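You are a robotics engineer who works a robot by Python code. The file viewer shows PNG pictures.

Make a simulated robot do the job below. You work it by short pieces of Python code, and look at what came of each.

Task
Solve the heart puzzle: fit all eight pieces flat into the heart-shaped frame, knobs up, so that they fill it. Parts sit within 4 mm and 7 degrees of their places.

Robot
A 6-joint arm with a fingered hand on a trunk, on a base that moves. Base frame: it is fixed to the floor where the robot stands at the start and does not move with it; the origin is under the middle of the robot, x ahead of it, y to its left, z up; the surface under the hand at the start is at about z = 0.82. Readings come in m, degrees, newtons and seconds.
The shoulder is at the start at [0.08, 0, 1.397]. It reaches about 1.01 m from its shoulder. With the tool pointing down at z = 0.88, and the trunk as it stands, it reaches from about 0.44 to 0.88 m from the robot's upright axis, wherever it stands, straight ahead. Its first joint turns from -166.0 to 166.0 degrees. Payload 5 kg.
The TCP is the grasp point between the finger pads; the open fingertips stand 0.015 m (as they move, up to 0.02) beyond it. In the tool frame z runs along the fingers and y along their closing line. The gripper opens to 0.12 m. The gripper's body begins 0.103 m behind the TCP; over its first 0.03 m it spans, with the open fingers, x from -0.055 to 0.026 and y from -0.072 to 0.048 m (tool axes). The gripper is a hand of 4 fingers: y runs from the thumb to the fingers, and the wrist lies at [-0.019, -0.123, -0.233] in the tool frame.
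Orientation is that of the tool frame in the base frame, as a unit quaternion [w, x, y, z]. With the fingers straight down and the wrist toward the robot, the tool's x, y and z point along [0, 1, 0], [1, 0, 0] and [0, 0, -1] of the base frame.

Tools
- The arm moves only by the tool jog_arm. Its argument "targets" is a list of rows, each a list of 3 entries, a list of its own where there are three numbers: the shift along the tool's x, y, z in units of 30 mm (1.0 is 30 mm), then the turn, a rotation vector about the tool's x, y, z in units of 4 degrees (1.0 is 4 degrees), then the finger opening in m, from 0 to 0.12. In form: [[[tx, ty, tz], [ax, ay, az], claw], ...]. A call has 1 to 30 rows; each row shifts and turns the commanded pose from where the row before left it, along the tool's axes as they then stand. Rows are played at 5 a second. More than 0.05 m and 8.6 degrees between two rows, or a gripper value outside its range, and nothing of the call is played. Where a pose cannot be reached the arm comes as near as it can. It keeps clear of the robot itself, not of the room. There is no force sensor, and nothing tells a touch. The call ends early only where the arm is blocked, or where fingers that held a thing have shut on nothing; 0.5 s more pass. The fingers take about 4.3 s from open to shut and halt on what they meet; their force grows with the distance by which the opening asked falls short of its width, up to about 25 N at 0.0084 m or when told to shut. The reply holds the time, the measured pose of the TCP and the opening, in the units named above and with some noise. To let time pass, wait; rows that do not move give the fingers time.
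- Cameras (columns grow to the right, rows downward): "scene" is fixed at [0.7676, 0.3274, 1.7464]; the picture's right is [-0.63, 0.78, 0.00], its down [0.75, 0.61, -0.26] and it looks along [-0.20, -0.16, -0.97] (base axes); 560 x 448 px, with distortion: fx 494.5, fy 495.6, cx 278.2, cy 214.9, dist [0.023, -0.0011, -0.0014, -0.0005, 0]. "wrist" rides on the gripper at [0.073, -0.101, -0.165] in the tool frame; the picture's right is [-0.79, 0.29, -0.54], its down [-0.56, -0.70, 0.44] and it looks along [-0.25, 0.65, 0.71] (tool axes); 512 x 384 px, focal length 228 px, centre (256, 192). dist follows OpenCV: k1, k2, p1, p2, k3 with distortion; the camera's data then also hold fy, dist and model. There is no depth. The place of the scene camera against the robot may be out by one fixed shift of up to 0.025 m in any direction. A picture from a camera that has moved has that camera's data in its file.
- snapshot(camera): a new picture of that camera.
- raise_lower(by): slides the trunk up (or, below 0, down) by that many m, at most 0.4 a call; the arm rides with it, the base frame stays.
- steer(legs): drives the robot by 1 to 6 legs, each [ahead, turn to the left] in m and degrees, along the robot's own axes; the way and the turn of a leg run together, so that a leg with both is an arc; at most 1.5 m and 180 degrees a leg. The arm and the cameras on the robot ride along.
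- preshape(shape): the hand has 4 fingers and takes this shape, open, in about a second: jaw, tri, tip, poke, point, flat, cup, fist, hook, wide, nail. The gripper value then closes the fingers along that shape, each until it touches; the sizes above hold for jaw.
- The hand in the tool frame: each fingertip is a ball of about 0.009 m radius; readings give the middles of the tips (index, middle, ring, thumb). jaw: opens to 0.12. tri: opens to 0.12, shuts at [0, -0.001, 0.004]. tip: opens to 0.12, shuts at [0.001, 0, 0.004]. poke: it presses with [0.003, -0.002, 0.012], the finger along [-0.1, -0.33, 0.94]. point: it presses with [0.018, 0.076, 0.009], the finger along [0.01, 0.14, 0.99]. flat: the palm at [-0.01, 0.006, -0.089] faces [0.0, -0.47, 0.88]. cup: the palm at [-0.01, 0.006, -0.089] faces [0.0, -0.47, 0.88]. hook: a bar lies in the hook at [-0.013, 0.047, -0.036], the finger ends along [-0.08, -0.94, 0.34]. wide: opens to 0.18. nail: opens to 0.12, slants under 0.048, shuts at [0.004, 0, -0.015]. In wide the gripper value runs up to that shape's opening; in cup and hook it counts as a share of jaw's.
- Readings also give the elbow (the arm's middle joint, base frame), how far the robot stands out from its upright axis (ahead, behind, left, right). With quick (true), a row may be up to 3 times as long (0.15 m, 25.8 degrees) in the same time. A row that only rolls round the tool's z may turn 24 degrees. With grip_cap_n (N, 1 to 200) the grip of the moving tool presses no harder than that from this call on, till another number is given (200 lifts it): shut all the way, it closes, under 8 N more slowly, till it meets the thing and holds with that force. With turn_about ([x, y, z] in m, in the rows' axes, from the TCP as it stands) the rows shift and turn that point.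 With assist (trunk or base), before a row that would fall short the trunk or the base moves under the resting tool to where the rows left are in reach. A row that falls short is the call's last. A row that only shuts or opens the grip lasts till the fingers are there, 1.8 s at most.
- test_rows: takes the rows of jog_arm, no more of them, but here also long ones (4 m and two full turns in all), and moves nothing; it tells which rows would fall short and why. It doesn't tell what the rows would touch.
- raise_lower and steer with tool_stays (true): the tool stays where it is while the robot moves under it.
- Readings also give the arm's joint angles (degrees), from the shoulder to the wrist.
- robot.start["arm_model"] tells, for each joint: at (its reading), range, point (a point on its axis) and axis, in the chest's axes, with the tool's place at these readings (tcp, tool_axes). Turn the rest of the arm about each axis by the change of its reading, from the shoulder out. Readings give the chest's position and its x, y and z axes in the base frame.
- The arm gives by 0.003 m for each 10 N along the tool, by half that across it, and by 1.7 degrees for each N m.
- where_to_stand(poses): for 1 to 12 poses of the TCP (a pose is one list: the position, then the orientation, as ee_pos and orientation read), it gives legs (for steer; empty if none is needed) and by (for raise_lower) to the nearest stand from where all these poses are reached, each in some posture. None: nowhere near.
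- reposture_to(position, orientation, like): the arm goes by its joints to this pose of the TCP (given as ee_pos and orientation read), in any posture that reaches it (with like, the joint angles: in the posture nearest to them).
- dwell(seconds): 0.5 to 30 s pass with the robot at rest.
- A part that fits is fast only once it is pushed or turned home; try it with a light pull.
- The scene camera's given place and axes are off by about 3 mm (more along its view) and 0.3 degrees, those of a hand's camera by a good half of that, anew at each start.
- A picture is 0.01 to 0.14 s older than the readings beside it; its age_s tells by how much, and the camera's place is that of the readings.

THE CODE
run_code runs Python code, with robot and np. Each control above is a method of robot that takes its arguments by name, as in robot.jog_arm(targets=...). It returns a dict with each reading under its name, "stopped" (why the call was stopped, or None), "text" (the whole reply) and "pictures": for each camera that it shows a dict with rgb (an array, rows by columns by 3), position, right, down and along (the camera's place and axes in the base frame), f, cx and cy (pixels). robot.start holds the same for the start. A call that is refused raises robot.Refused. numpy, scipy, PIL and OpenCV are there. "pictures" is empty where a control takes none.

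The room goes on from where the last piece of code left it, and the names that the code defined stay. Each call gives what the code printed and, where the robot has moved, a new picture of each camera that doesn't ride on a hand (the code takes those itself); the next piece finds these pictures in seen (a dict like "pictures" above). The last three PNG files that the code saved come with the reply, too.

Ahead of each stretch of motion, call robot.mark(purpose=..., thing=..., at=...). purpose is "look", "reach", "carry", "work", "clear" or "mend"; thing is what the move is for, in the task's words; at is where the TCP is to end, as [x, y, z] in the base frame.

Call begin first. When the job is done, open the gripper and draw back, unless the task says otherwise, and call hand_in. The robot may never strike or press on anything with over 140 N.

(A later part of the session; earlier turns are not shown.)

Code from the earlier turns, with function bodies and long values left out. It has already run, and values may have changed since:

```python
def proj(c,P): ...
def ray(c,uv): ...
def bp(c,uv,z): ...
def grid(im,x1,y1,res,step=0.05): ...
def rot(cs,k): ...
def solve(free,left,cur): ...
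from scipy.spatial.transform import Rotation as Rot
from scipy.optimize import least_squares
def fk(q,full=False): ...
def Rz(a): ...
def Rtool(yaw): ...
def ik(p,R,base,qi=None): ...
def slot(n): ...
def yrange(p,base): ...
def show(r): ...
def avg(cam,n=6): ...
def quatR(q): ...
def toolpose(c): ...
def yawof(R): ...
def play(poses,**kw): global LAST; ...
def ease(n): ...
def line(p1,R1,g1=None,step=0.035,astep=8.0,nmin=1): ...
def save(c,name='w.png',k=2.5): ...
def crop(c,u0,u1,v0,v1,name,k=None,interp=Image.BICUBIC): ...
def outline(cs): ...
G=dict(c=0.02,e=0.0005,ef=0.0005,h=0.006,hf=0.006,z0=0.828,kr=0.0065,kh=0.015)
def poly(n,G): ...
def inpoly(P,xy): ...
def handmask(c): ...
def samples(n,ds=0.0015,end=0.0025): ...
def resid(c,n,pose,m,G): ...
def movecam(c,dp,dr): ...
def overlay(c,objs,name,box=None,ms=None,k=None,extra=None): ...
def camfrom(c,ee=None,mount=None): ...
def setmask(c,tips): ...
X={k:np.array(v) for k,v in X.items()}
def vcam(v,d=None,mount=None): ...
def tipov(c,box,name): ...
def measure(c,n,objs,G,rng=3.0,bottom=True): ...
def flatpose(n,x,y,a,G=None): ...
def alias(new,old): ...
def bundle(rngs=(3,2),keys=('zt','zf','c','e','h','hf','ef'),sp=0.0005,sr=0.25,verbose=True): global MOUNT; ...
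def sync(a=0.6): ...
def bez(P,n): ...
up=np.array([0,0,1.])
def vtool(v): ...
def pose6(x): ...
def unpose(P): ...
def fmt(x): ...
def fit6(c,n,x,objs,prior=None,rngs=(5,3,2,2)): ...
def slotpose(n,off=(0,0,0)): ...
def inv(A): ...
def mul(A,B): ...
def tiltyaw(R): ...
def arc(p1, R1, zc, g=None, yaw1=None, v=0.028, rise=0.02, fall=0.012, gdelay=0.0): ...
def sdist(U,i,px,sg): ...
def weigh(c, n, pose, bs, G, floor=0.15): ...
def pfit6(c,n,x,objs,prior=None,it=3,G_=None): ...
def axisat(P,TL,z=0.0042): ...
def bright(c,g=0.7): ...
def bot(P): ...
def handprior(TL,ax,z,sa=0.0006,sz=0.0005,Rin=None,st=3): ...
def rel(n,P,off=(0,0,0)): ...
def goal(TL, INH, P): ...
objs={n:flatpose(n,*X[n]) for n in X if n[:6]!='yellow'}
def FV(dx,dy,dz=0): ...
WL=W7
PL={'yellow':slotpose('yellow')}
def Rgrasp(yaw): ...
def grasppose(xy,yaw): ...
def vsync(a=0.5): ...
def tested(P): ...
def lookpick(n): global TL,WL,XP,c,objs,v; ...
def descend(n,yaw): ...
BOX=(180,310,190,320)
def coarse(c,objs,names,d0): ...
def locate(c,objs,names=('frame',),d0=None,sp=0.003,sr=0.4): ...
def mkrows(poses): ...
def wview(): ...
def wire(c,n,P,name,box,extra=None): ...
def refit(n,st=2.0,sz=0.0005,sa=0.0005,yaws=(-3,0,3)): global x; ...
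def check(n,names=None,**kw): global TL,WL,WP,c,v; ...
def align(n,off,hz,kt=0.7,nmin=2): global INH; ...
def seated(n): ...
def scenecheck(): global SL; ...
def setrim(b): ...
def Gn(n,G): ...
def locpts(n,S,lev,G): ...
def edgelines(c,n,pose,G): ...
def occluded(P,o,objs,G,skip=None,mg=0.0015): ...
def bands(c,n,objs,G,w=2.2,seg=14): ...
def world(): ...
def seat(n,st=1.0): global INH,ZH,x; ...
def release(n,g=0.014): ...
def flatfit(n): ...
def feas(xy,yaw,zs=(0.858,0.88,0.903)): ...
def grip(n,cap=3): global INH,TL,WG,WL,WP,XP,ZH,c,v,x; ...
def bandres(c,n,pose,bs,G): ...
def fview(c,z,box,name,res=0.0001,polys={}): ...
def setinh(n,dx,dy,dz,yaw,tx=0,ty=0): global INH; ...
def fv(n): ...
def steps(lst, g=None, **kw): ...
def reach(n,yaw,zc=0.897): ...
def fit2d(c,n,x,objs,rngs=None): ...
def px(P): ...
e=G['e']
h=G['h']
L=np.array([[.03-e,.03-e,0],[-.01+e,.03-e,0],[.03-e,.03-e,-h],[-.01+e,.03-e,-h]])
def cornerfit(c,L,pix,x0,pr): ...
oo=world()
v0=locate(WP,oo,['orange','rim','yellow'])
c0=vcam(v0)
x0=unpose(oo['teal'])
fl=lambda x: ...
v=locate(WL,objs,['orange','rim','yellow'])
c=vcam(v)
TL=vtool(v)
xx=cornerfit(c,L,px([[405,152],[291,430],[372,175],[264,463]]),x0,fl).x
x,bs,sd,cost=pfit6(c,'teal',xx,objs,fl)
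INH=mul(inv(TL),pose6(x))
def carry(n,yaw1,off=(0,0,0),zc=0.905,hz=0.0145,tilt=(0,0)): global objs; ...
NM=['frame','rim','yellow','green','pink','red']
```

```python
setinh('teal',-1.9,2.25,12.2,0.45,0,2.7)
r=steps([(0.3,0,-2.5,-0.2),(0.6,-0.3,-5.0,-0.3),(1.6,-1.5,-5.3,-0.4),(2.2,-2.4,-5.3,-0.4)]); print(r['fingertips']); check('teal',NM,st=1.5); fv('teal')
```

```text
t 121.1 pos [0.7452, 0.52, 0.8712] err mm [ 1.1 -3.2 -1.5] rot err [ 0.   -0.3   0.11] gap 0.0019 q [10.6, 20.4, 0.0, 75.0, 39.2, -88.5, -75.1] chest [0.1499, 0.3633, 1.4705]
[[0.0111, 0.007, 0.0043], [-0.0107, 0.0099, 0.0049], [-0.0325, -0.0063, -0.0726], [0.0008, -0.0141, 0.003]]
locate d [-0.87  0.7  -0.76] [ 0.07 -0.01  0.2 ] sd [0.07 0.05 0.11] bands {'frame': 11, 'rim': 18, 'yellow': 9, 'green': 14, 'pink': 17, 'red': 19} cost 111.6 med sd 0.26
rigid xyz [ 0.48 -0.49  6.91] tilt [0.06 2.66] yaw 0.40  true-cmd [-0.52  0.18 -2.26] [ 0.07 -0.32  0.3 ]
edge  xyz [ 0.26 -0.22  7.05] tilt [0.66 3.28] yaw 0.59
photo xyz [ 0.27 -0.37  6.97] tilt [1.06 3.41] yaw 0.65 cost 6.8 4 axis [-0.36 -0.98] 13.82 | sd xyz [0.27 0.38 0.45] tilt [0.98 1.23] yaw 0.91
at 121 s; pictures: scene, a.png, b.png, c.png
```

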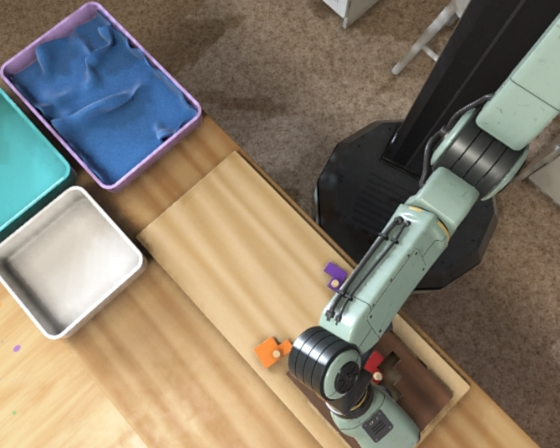

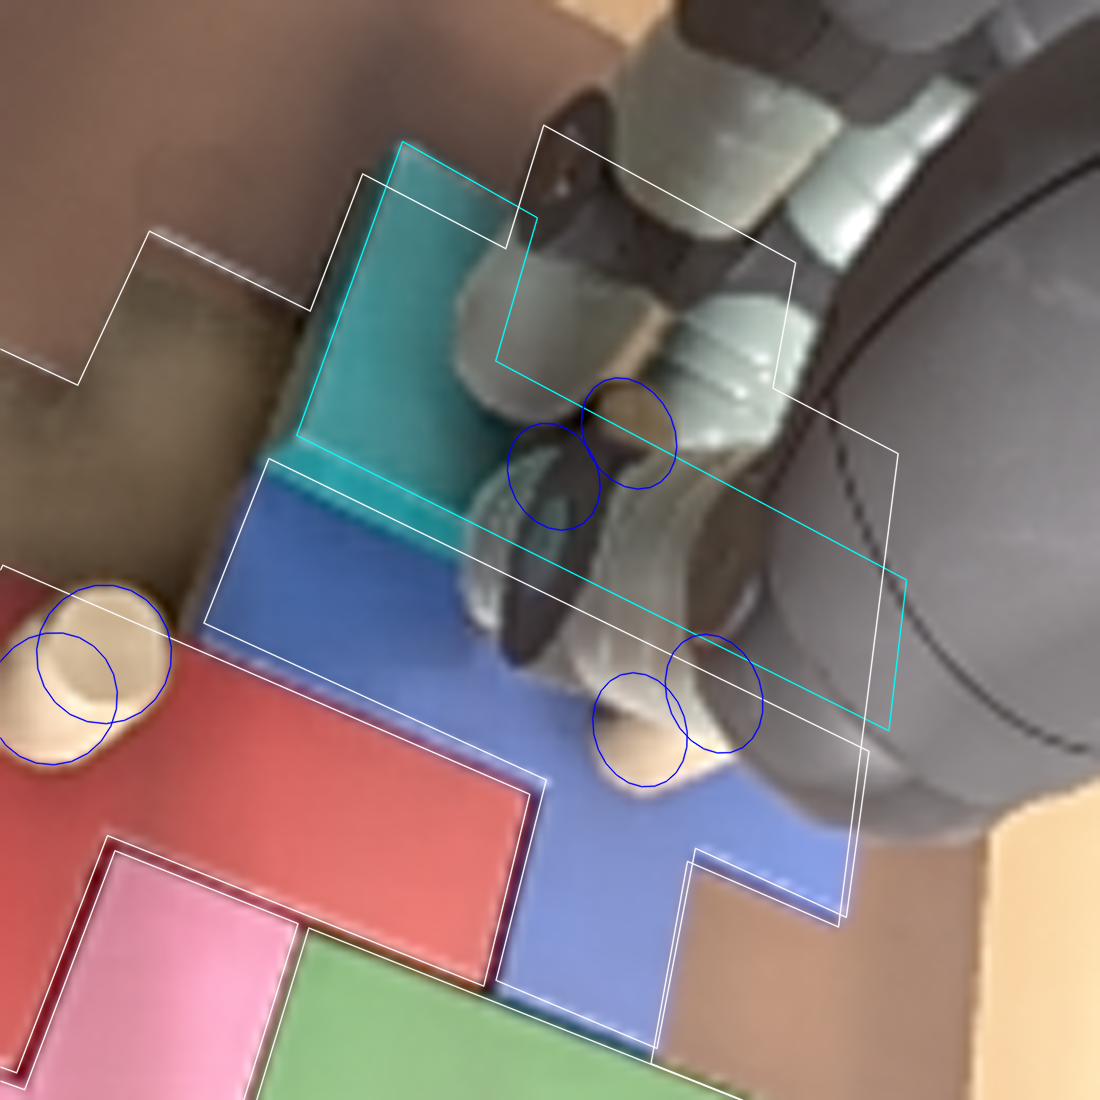

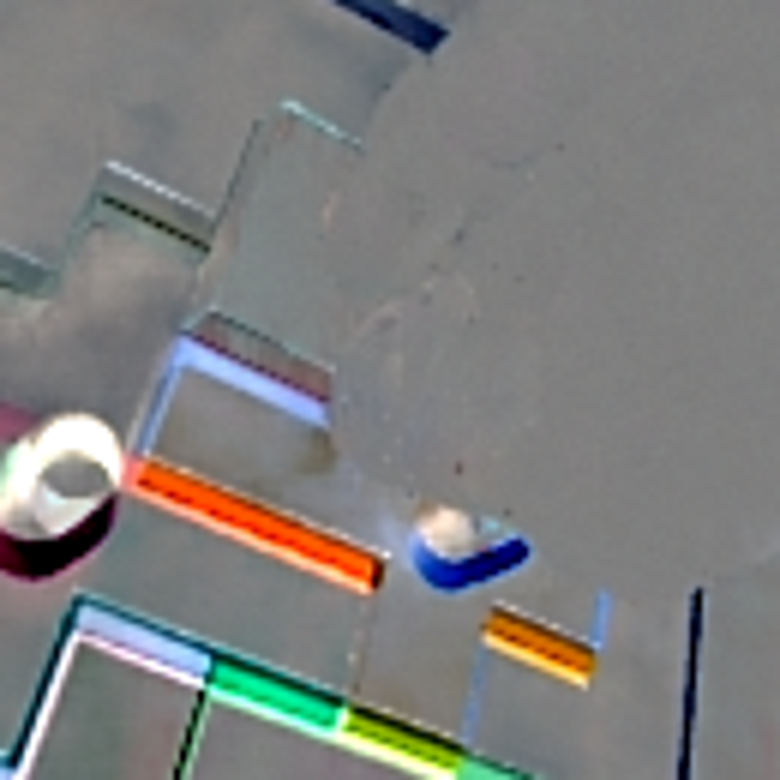

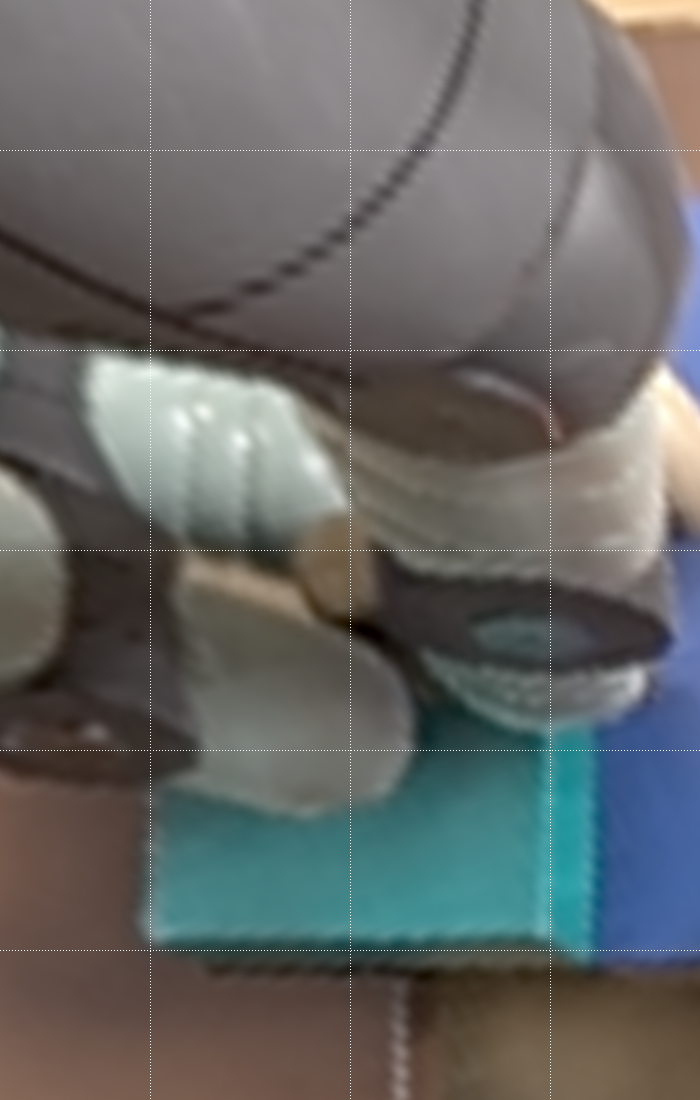

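```python
INH=mul(inv(TL),pose6(x))
r=steps([(0.25,0,-0.2,-0.3,0,-0.5),(0.25,0,-1.3,-0.4,-0.3,-1.8),(0.2,0,-3,-0.4,-0.5,-3)]); print(r['fingertips']); check('teal',NM,st=1.5); fv('teal')
```

```text
t 122.0 pos [0.7452, 0.5212, 0.8684] err mm [ 1.8 -2.2 -1.3] rot err [-0.23 -0.02 -0.12] gap 0.0019 q [10.1, 18.4, 0.0, 78.0, 37.9, -86.4, -75.4] chest [0.15, 0.3633, 1.4705]
[[0.0111, 0.007, 0.0043], [-0.0107, 0.0099, 0.0049], [-0.0325, -0.0063, -0.0726], [0.0008, -0.0141, 0.003]]
locate d [-1.41 -0.38 -1.03] [ 0.09 -0.09  0.17] sd [0.06 0.05 0.11] bands {'frame': 11, 'rim': 19, 'yellow': 8, 'green': 14, 'pink': 17, 'red': 19} cost 111.6 med sd 0.25
rigid xyz [ 0.56 -0.47  3.98] tilt [0.17 0.51] yaw -0.04  true-cmd [-0.19 -0.02 -2.29] [-0.14 -0.11  0.05]
edge  xyz [ 0.48 -0.33  4.  ] tilt [1.79 0.77] yaw 1.96
photo xyz [ 0.54 -0.34  4.03] tilt [0.69 0.5 ] yaw 1.45 cost 6.0 4 axis [-0.32 -0.84] 13.75 | sd xyz [0.28 0.39 0.45] tilt [1.04 1.25] yaw 0.77
at 122 s; pictures: scene, a.png, b.png, c.png
```

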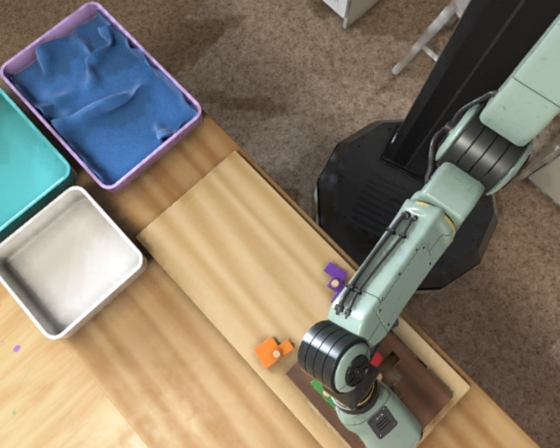

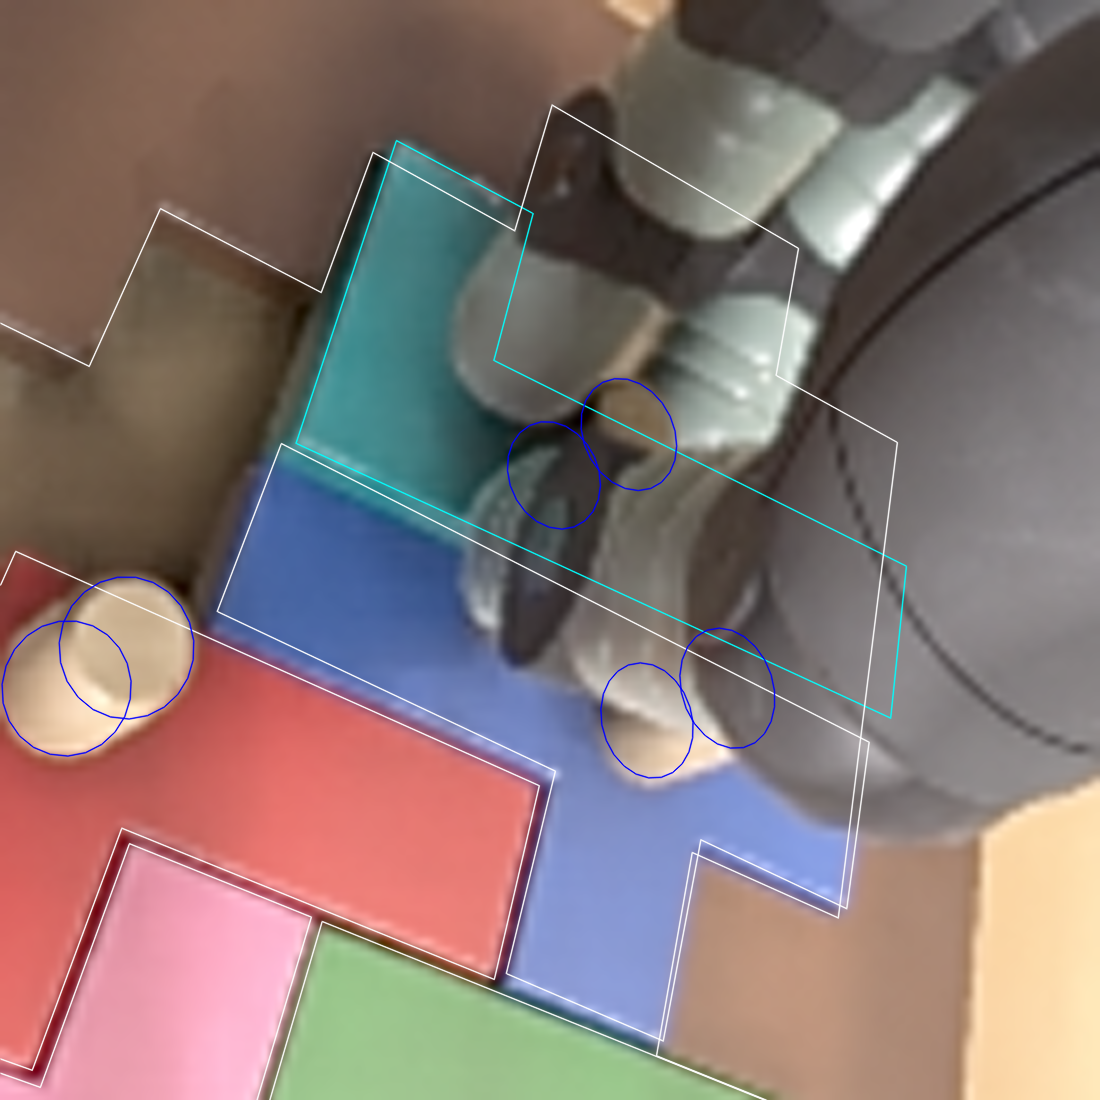

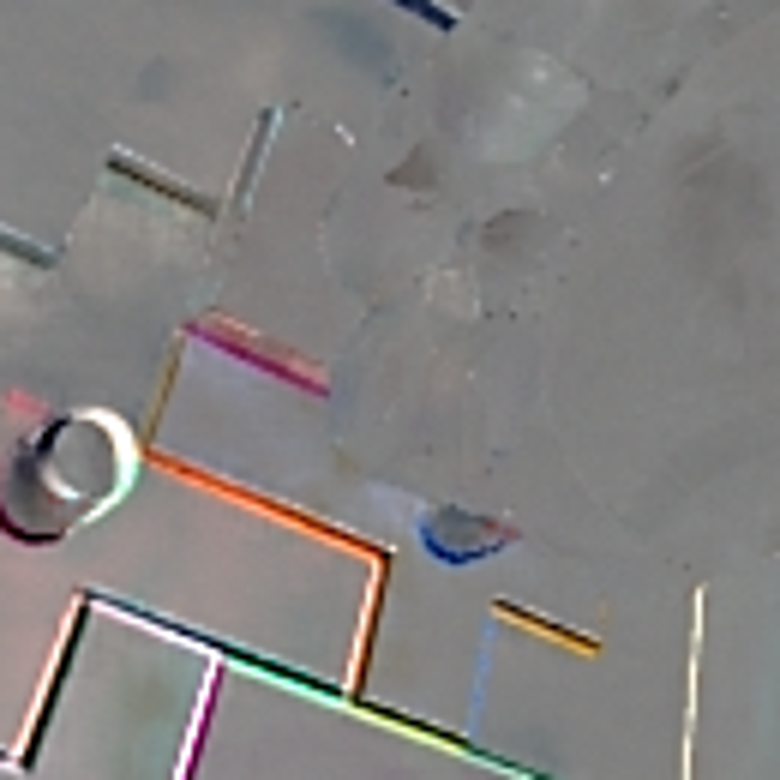

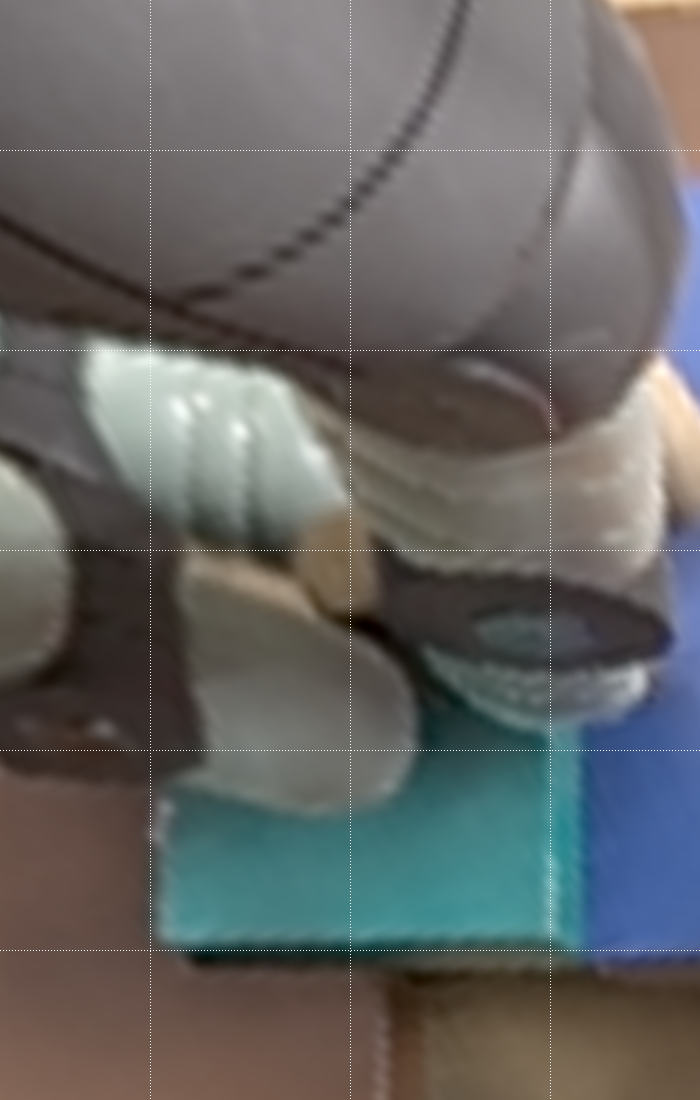

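```python
r=steps([(-0.2,0,-2.3,-0.3),(-0.3,-0.1,-4.0,-0.4)]); release('teal'); fv('teal')
```

```text
t 122.8 pos [0.7441, 0.5214, 0.8639] err mm [ 1.  -2.  -1.8] rot err [-0.24 -0.12 -0.3 ] gap 0.0017 q [10.0, 18.1, 0.0, 77.8, 37.9, -85.6, -75.3] chest [0.1497, 0.3633, 1.4705]
t 124.3 pos [0.7441, 0.5213, 0.8639] err mm [ 1.  -2.1 -1.8] rot err [-0.24 -0.12 -0.3 ] gap 0.0135 q [10.0, 18.1, 0.0, 77.8, 37.9, -85.6, -75.3] chest [0.1499, 0.3632, 1.4705]
locate d [-0.71 -0.18  0.19] [ 0.11 -0.12  0.22] sd [0.06 0.05 0.1 ] bands {'frame': 11, 'rim': 19, 'yellow': 9, 'green': 14, 'pink': 16, 'red': 19} cost 109.6 med sd 0.26
rigid xyz [ 0.17 -0.24  0.71] tilt [0.2  0.37] yaw -0.57  true-cmd [-0.27  0.32 -1.57] [-0.13 -0.25 -0.09]
edge  xyz [-0.05 -1.12  0.15] tilt [ 0.23 -0.04] yaw 0.86
photo xyz [ 0.01 -0.88  0.26] tilt [-0.11 -0.31] yaw 0.92 cost 5.7 4 axis [-0.12 -1.5 ] 14.2 | sd xyz [0.42 0.58 0.85] tilt [0.97 1.68] yaw 0.87
at 124 s; pictures: scene, a.png, b.png, c.png
```

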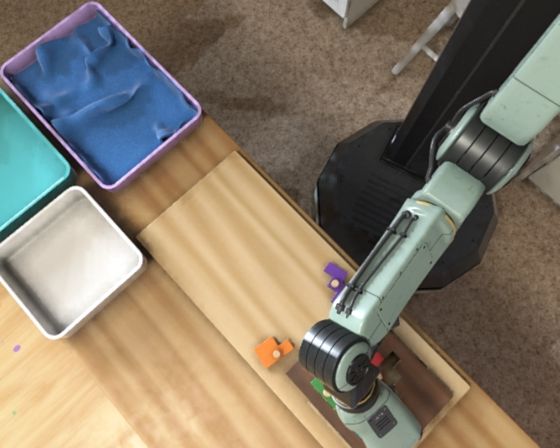

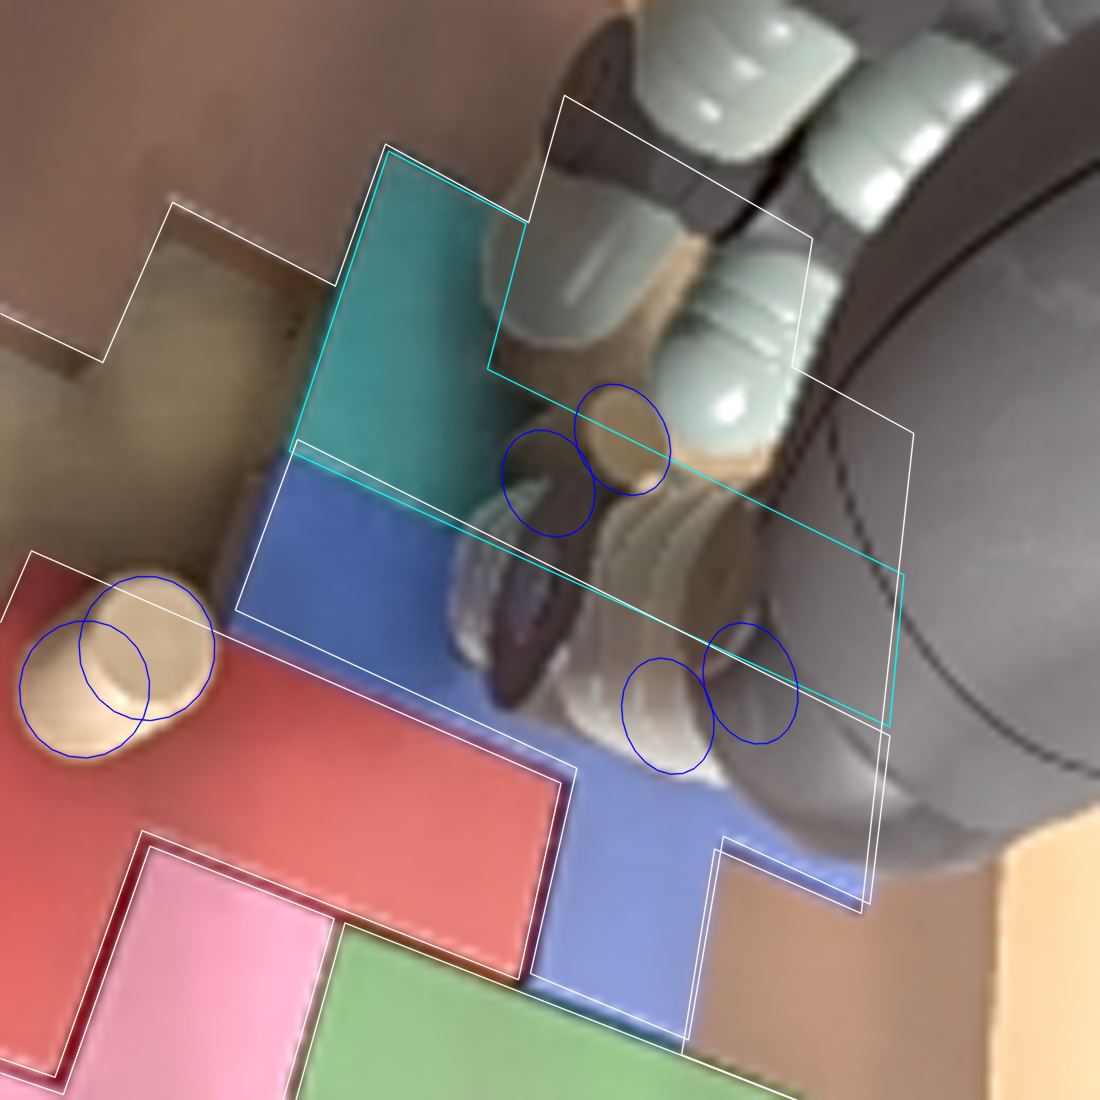

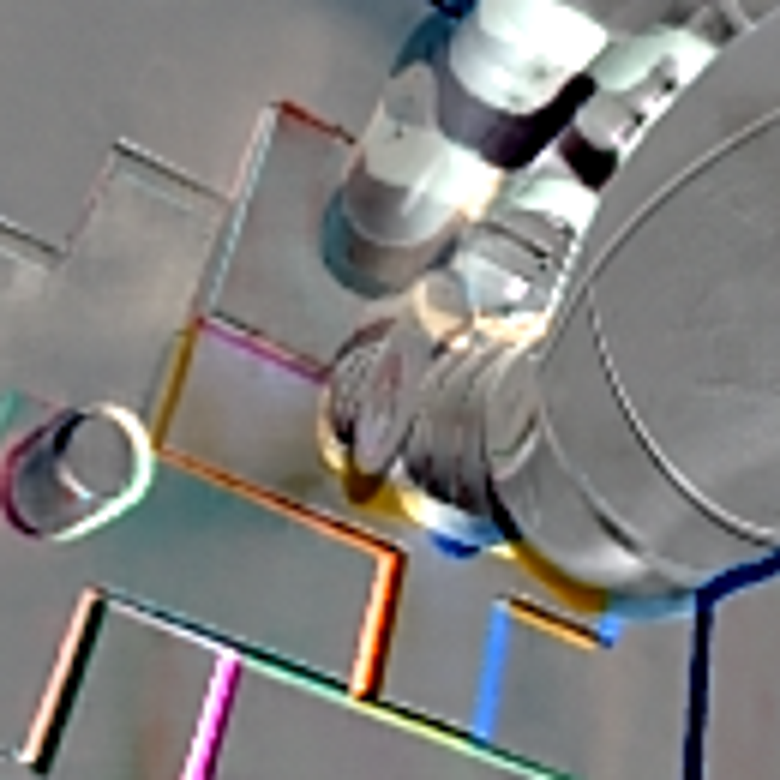

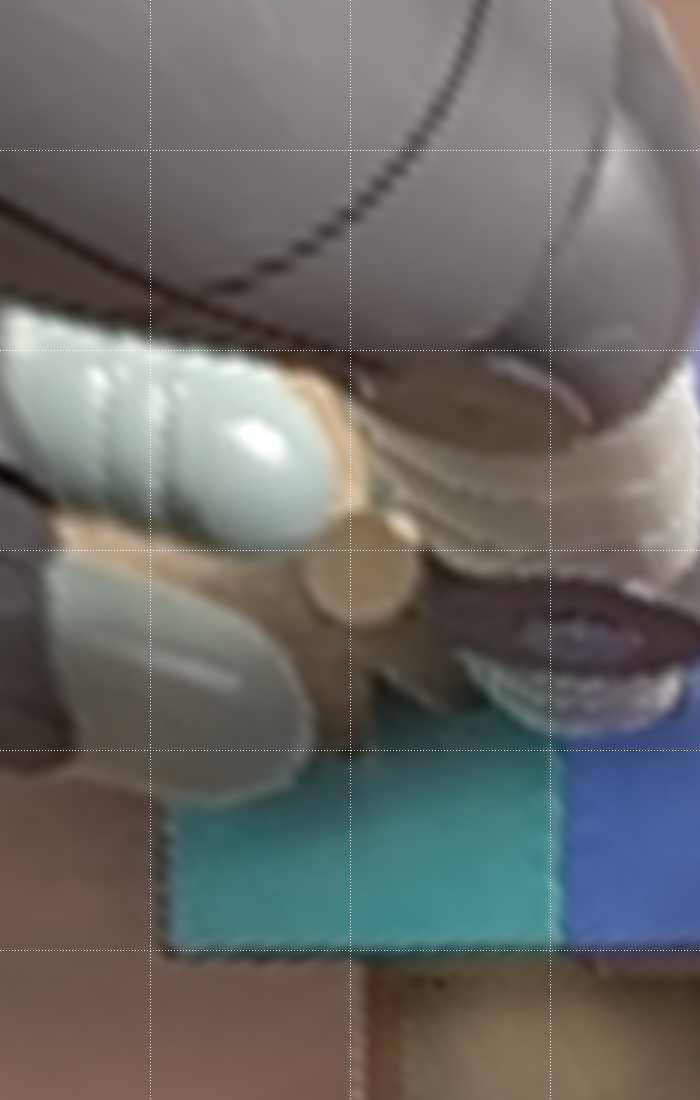

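```python
PL['teal']=slotpose('teal',(0,-0.0009,0.7)); PL['blue']=slotpose('blue',(0.0001,-0.0003,0.5))
reach('orange',106); scenecheck()
```

```text
test: every row is in reach
fingertips at the last pose, as now bent (base frame): [[0.765, 0.342, 0.876], [0.787, 0.348, 0.876], [0.815, 0.327, 0.946], [0.785, 0.313, 0.875]]
t 127.2 pos [0.7804, 0.3288, 0.8811] err mm [ 2.3 -4.3 -0.2] rot err [ 0.12  0.06 -0.13] gap 0.0223 q [27.1, 42.1, 0.0, 39.3, 34.2, -102.9, -120.6] chest [0.1499, 0.3633, 1.4705]
locate d [-0.61 -0.22  0.59] [ 0.02 -0.27 -0.09] sd [0.45 0.26 0.48] bands {'purple': 12, 'frame': 6, 'rim': 12} cost 42.4 med sd 0.26
orange seen at [  0.7773   0.3341 -16.1184] model [  0.7768   0.3339 -15.9976] 115 0.58 true-cmd [-0.13 -1.21  0.48]
knob axis in tool [0.1  2.07] 36.5
at 127 s; pictures: scene, w.png, a.png, s.png
```

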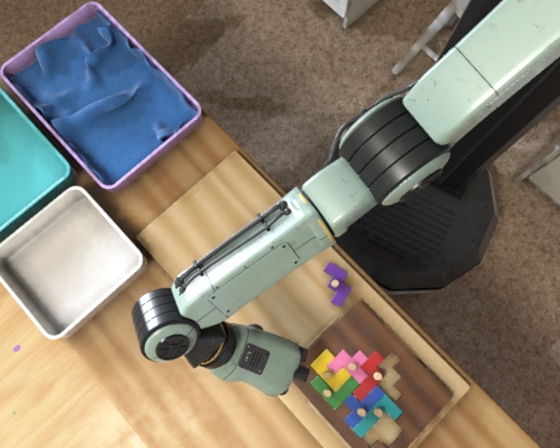

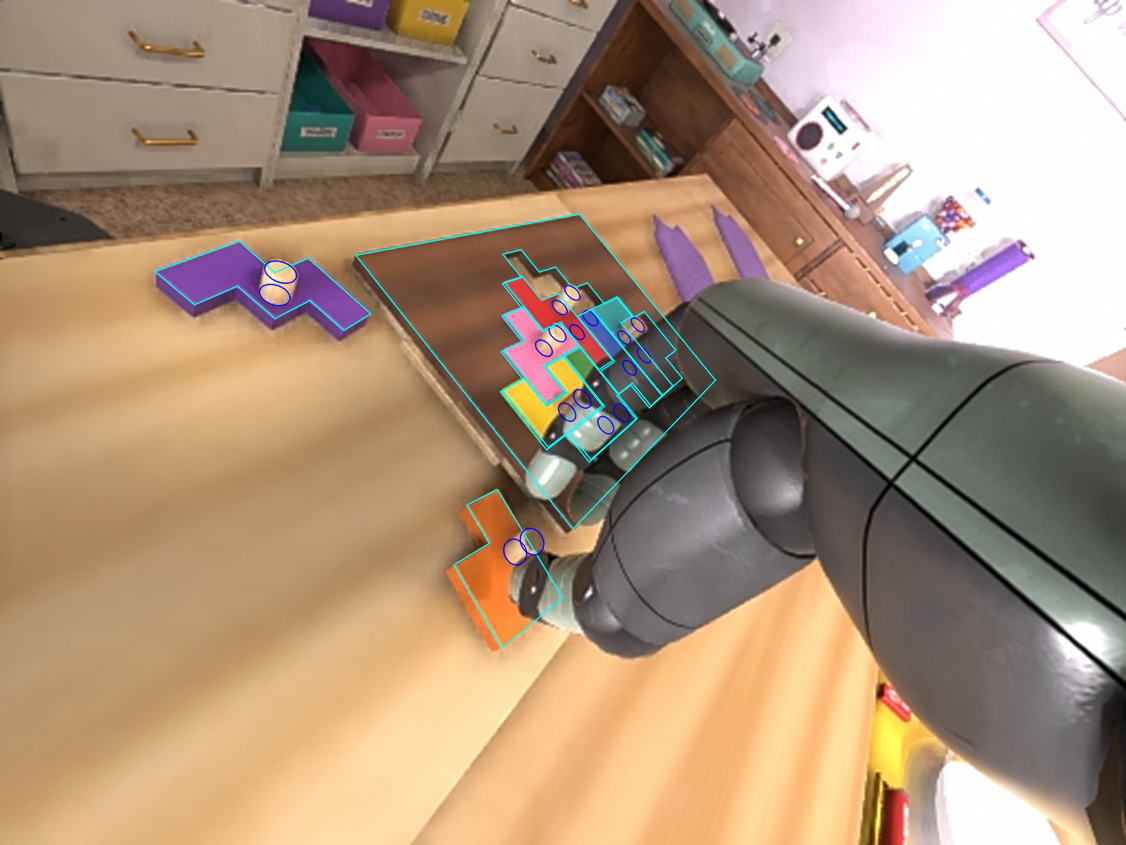

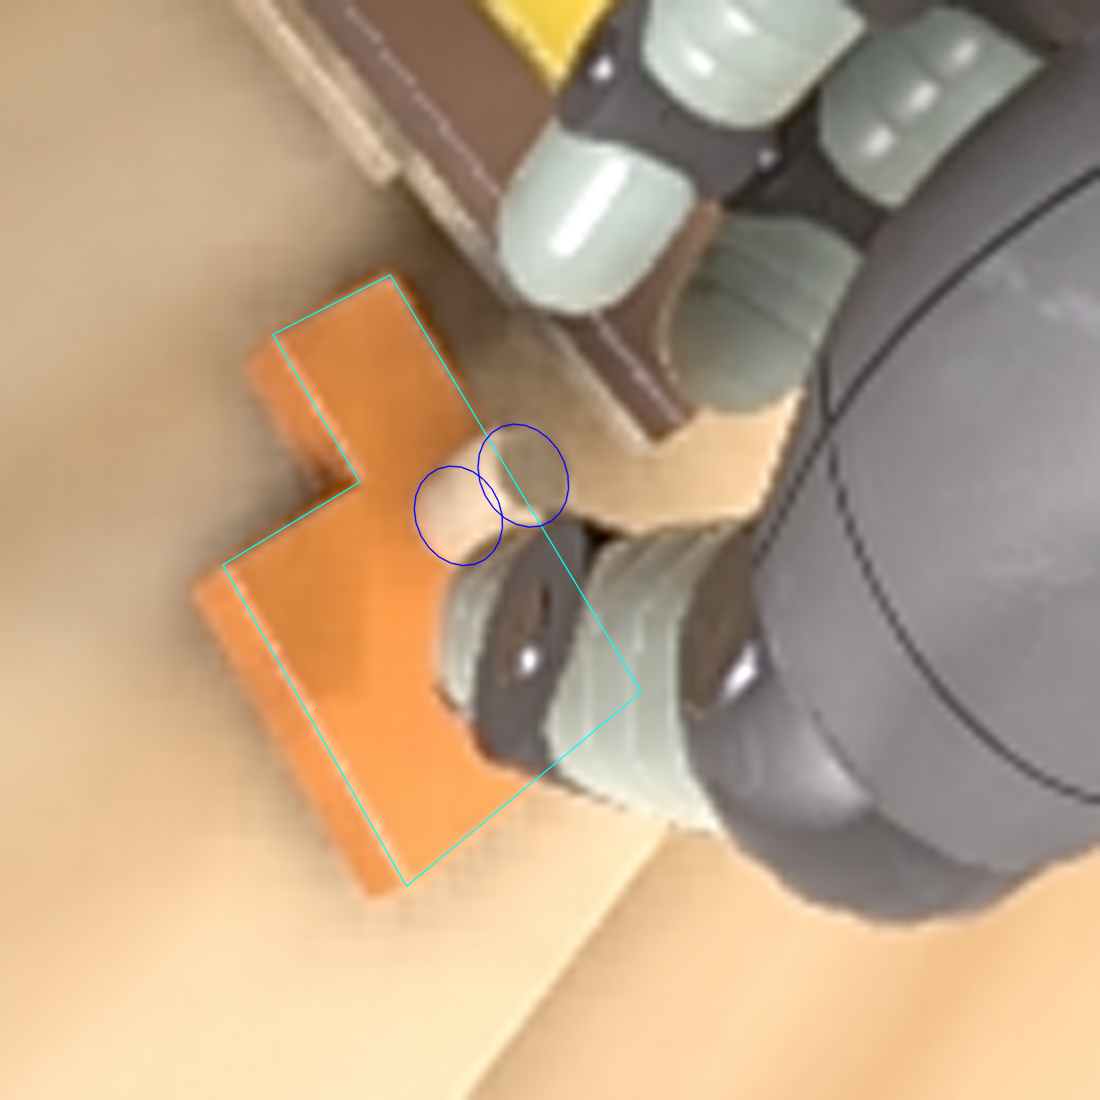

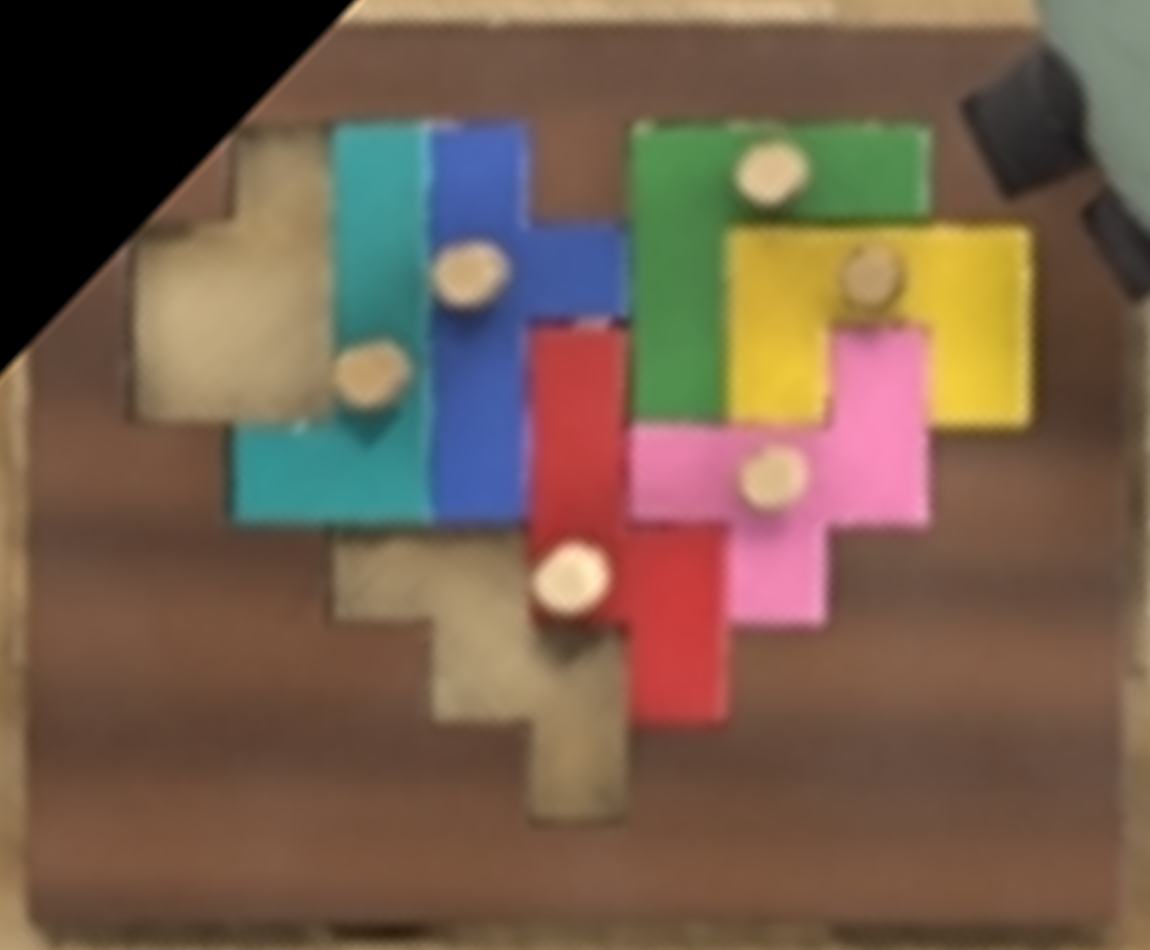

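```python
descend('orange',106); grip('orange')
```

```text
t 128.4 pos [0.7811, 0.3301, 0.8568] err mm [ 2.3 -4.4 -1. ] rot err [ 0.13 -0.06 -0.02] gap 0.0192 q [26.9, 44.9, 0.0, 29.9, 33.6, -97.2, -124.1] chest [0.1495, 0.3633, 1.4705]
locate d [-0.48  0.29  2.16] [ 0.   -0.24 -0.25] sd [0.34 0.24 0.55] bands {'purple': 14, 'frame': 6, 'rim': 11} cost 44.8 med sd 0.28
orange seen at [  0.7771   0.334  -16.1128] model [  0.7768   0.3339 -15.9976] 98 0.61 true-cmd [ 0.03 -0.82  1.24]
knob axis in tool [1.58 0.51] 13.72
locate d [-0.71  0.34  1.93] [ 0.05 -0.25 -0.3 ] sd [0.15 0.18 0.31] bands {'purple': 14, 'orange': 7, 'frame': 6, 'rim': 11} cost 53.9 med sd 0.28
before closing [1.66 0.39] 13.48
t 129.9 pos [0.7821, 0.332, 0.8588] err mm [ 3.3 -2.5  1. ] rot err [ 0.15 -0.17 -0.13] gap 0.0 q [26.9, 44.8, 0.0, 30.2, 33.6, -97.3, -124.0] chest [0.1493, 0.3635, 1.4705]
[[0.0119, 0.0102, 0.0063], [-0.0115, 0.0077, 0.005], [-0.0332, -0.0088, -0.0689], [-0.0002, -0.0118, 0.0041]]
locate d [-1.01 -1.41  1.07] [-0.16 -0.21 -0.09] sd [0.36 0.24 0.53] bands {'purple': 14, 'frame': 6, 'rim': 11} cost 44.4 med sd 0.27
edge fit xyz [0.55 1.16 0.04] tilt [-0.06  0.07] yaw -0.06
moved by xyz [ 0.31  0.37 -0.12] tilt [ 0.01 -0.  ] yaw -0.07 cost 9.4 7 axis [1.78 0.62] 14.52 | sd xyz [0.19 0.23 0.45] tilt [0.7  0.75] yaw 0.45
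at 130 s; pictures: scene, w.png, a.png, b.png
```

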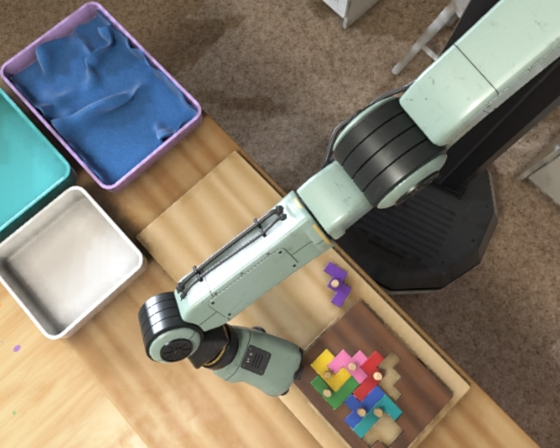

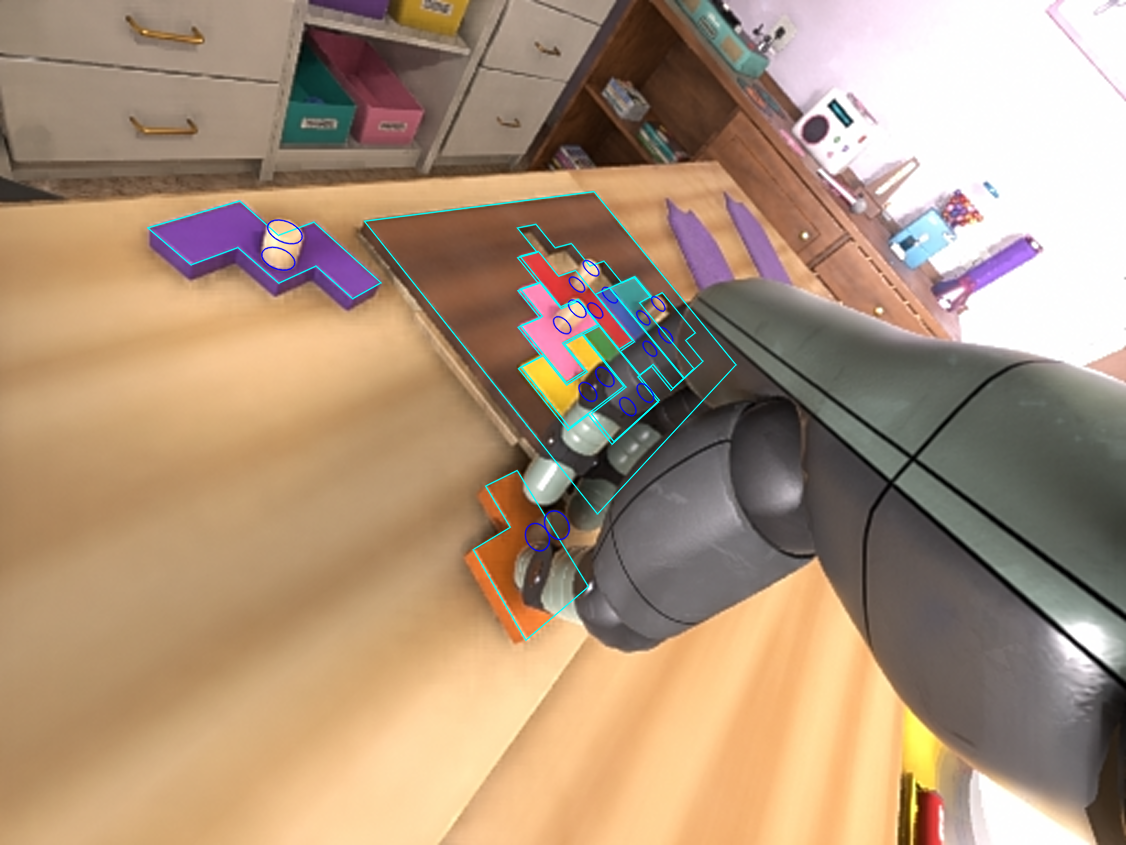

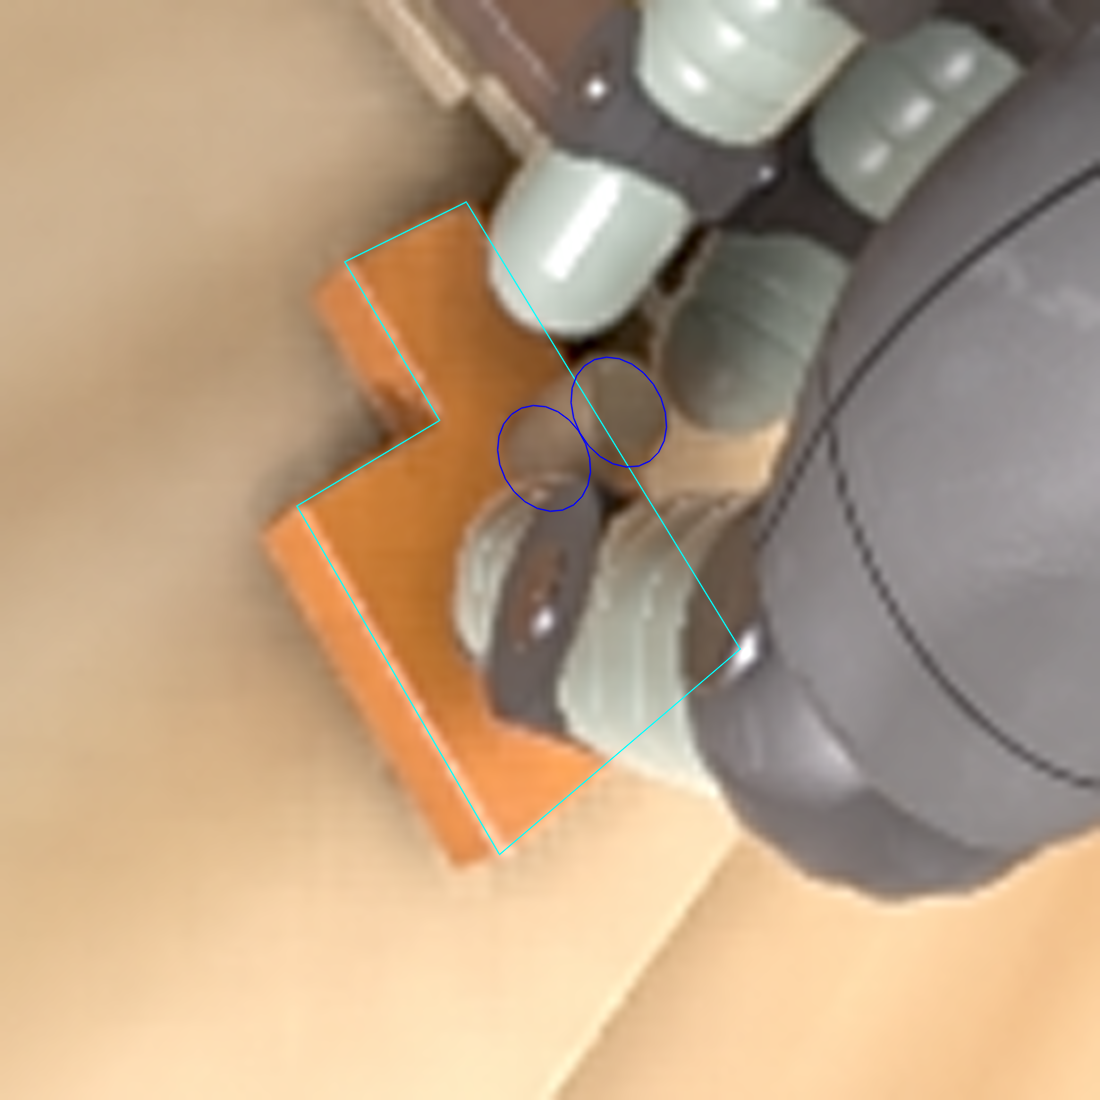

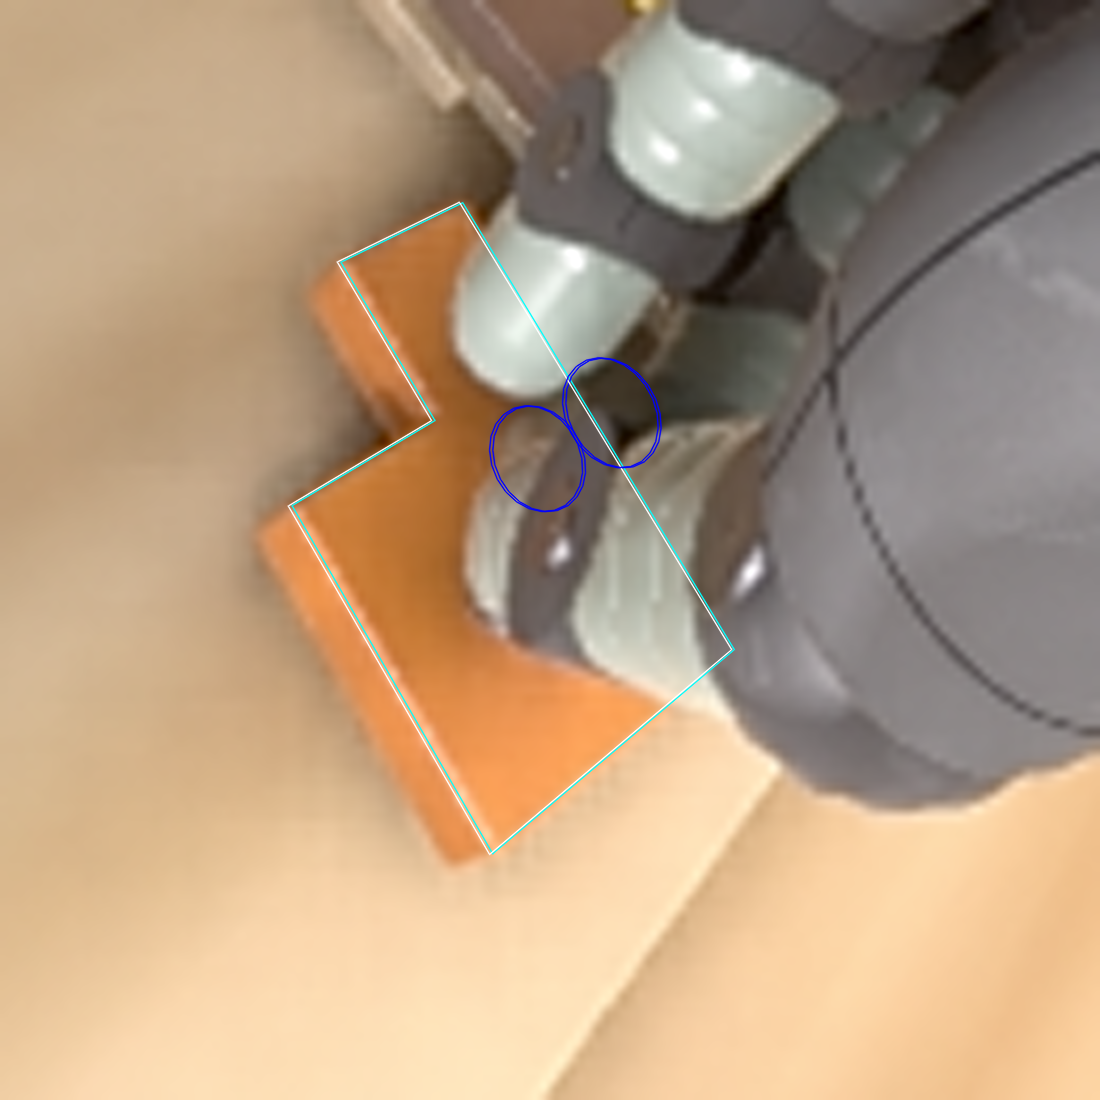

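```python
NM=['frame','rim','red','pink']
carry('orange',-65,(0,-0.0004,0),hz=0.013); overlay(c,objs,'w.png',k=2.2)
```

```text
place yaw (array([-0.04909801, -0.01532043]), np.float64(-65.26429277986976))
test: every row is in reach
fingertips at the last pose, as now bent (base frame): [[0.781, 0.537, 0.869], [0.76, 0.529, 0.871], [0.732, 0.538, 0.944], [0.761, 0.552, 0.871]]
t 135.8 pos [0.765, 0.5413, 0.8738] err mm [ 1.8  1.1 -3.4] rot err [-0.19  0.1  -0.01] gap 0.0 q [-19.8, 23.9, 0.0, 70.3, -40.0, -97.5, 91.7] chest [0.1502, 0.3635, 1.4705]
[[0.0119, 0.0102, 0.0063], [-0.0115, 0.0077, 0.005], [-0.0337, -0.0075, -0.0716], [-0.0002, -0.0118, 0.0041]]
locate d [ 0.26  1.38 -0.58] [-0.26  0.2   0.19] sd [0.22 0.22 0.38] bands {'frame': 12, 'rim': 13, 'red': 0, 'pink': 0} cost 33.4 med sd 0.3
rigid xyz [-1.   -0.23  9.19] tilt [-0.48  0.24] yaw 0.18  true-cmd [-0.9  0.4 -3.8] [-0.44  0.3   0.18]
edge  xyz [-0.87  0.12  9.45] tilt [ 1.15 -0.47] yaw 1.17
photo xyz [-0.83  0.01  9.28] tilt [ 0.92 -0.46] yaw 0.94 cost 10.4 7 axis [1.81 0.65] 14.42 | sd xyz [0.18 0.35 0.41] tilt [1.09 0.97] yaw 0.54
at 136 s; pictures: scene, b.png, c.png, w.png
```

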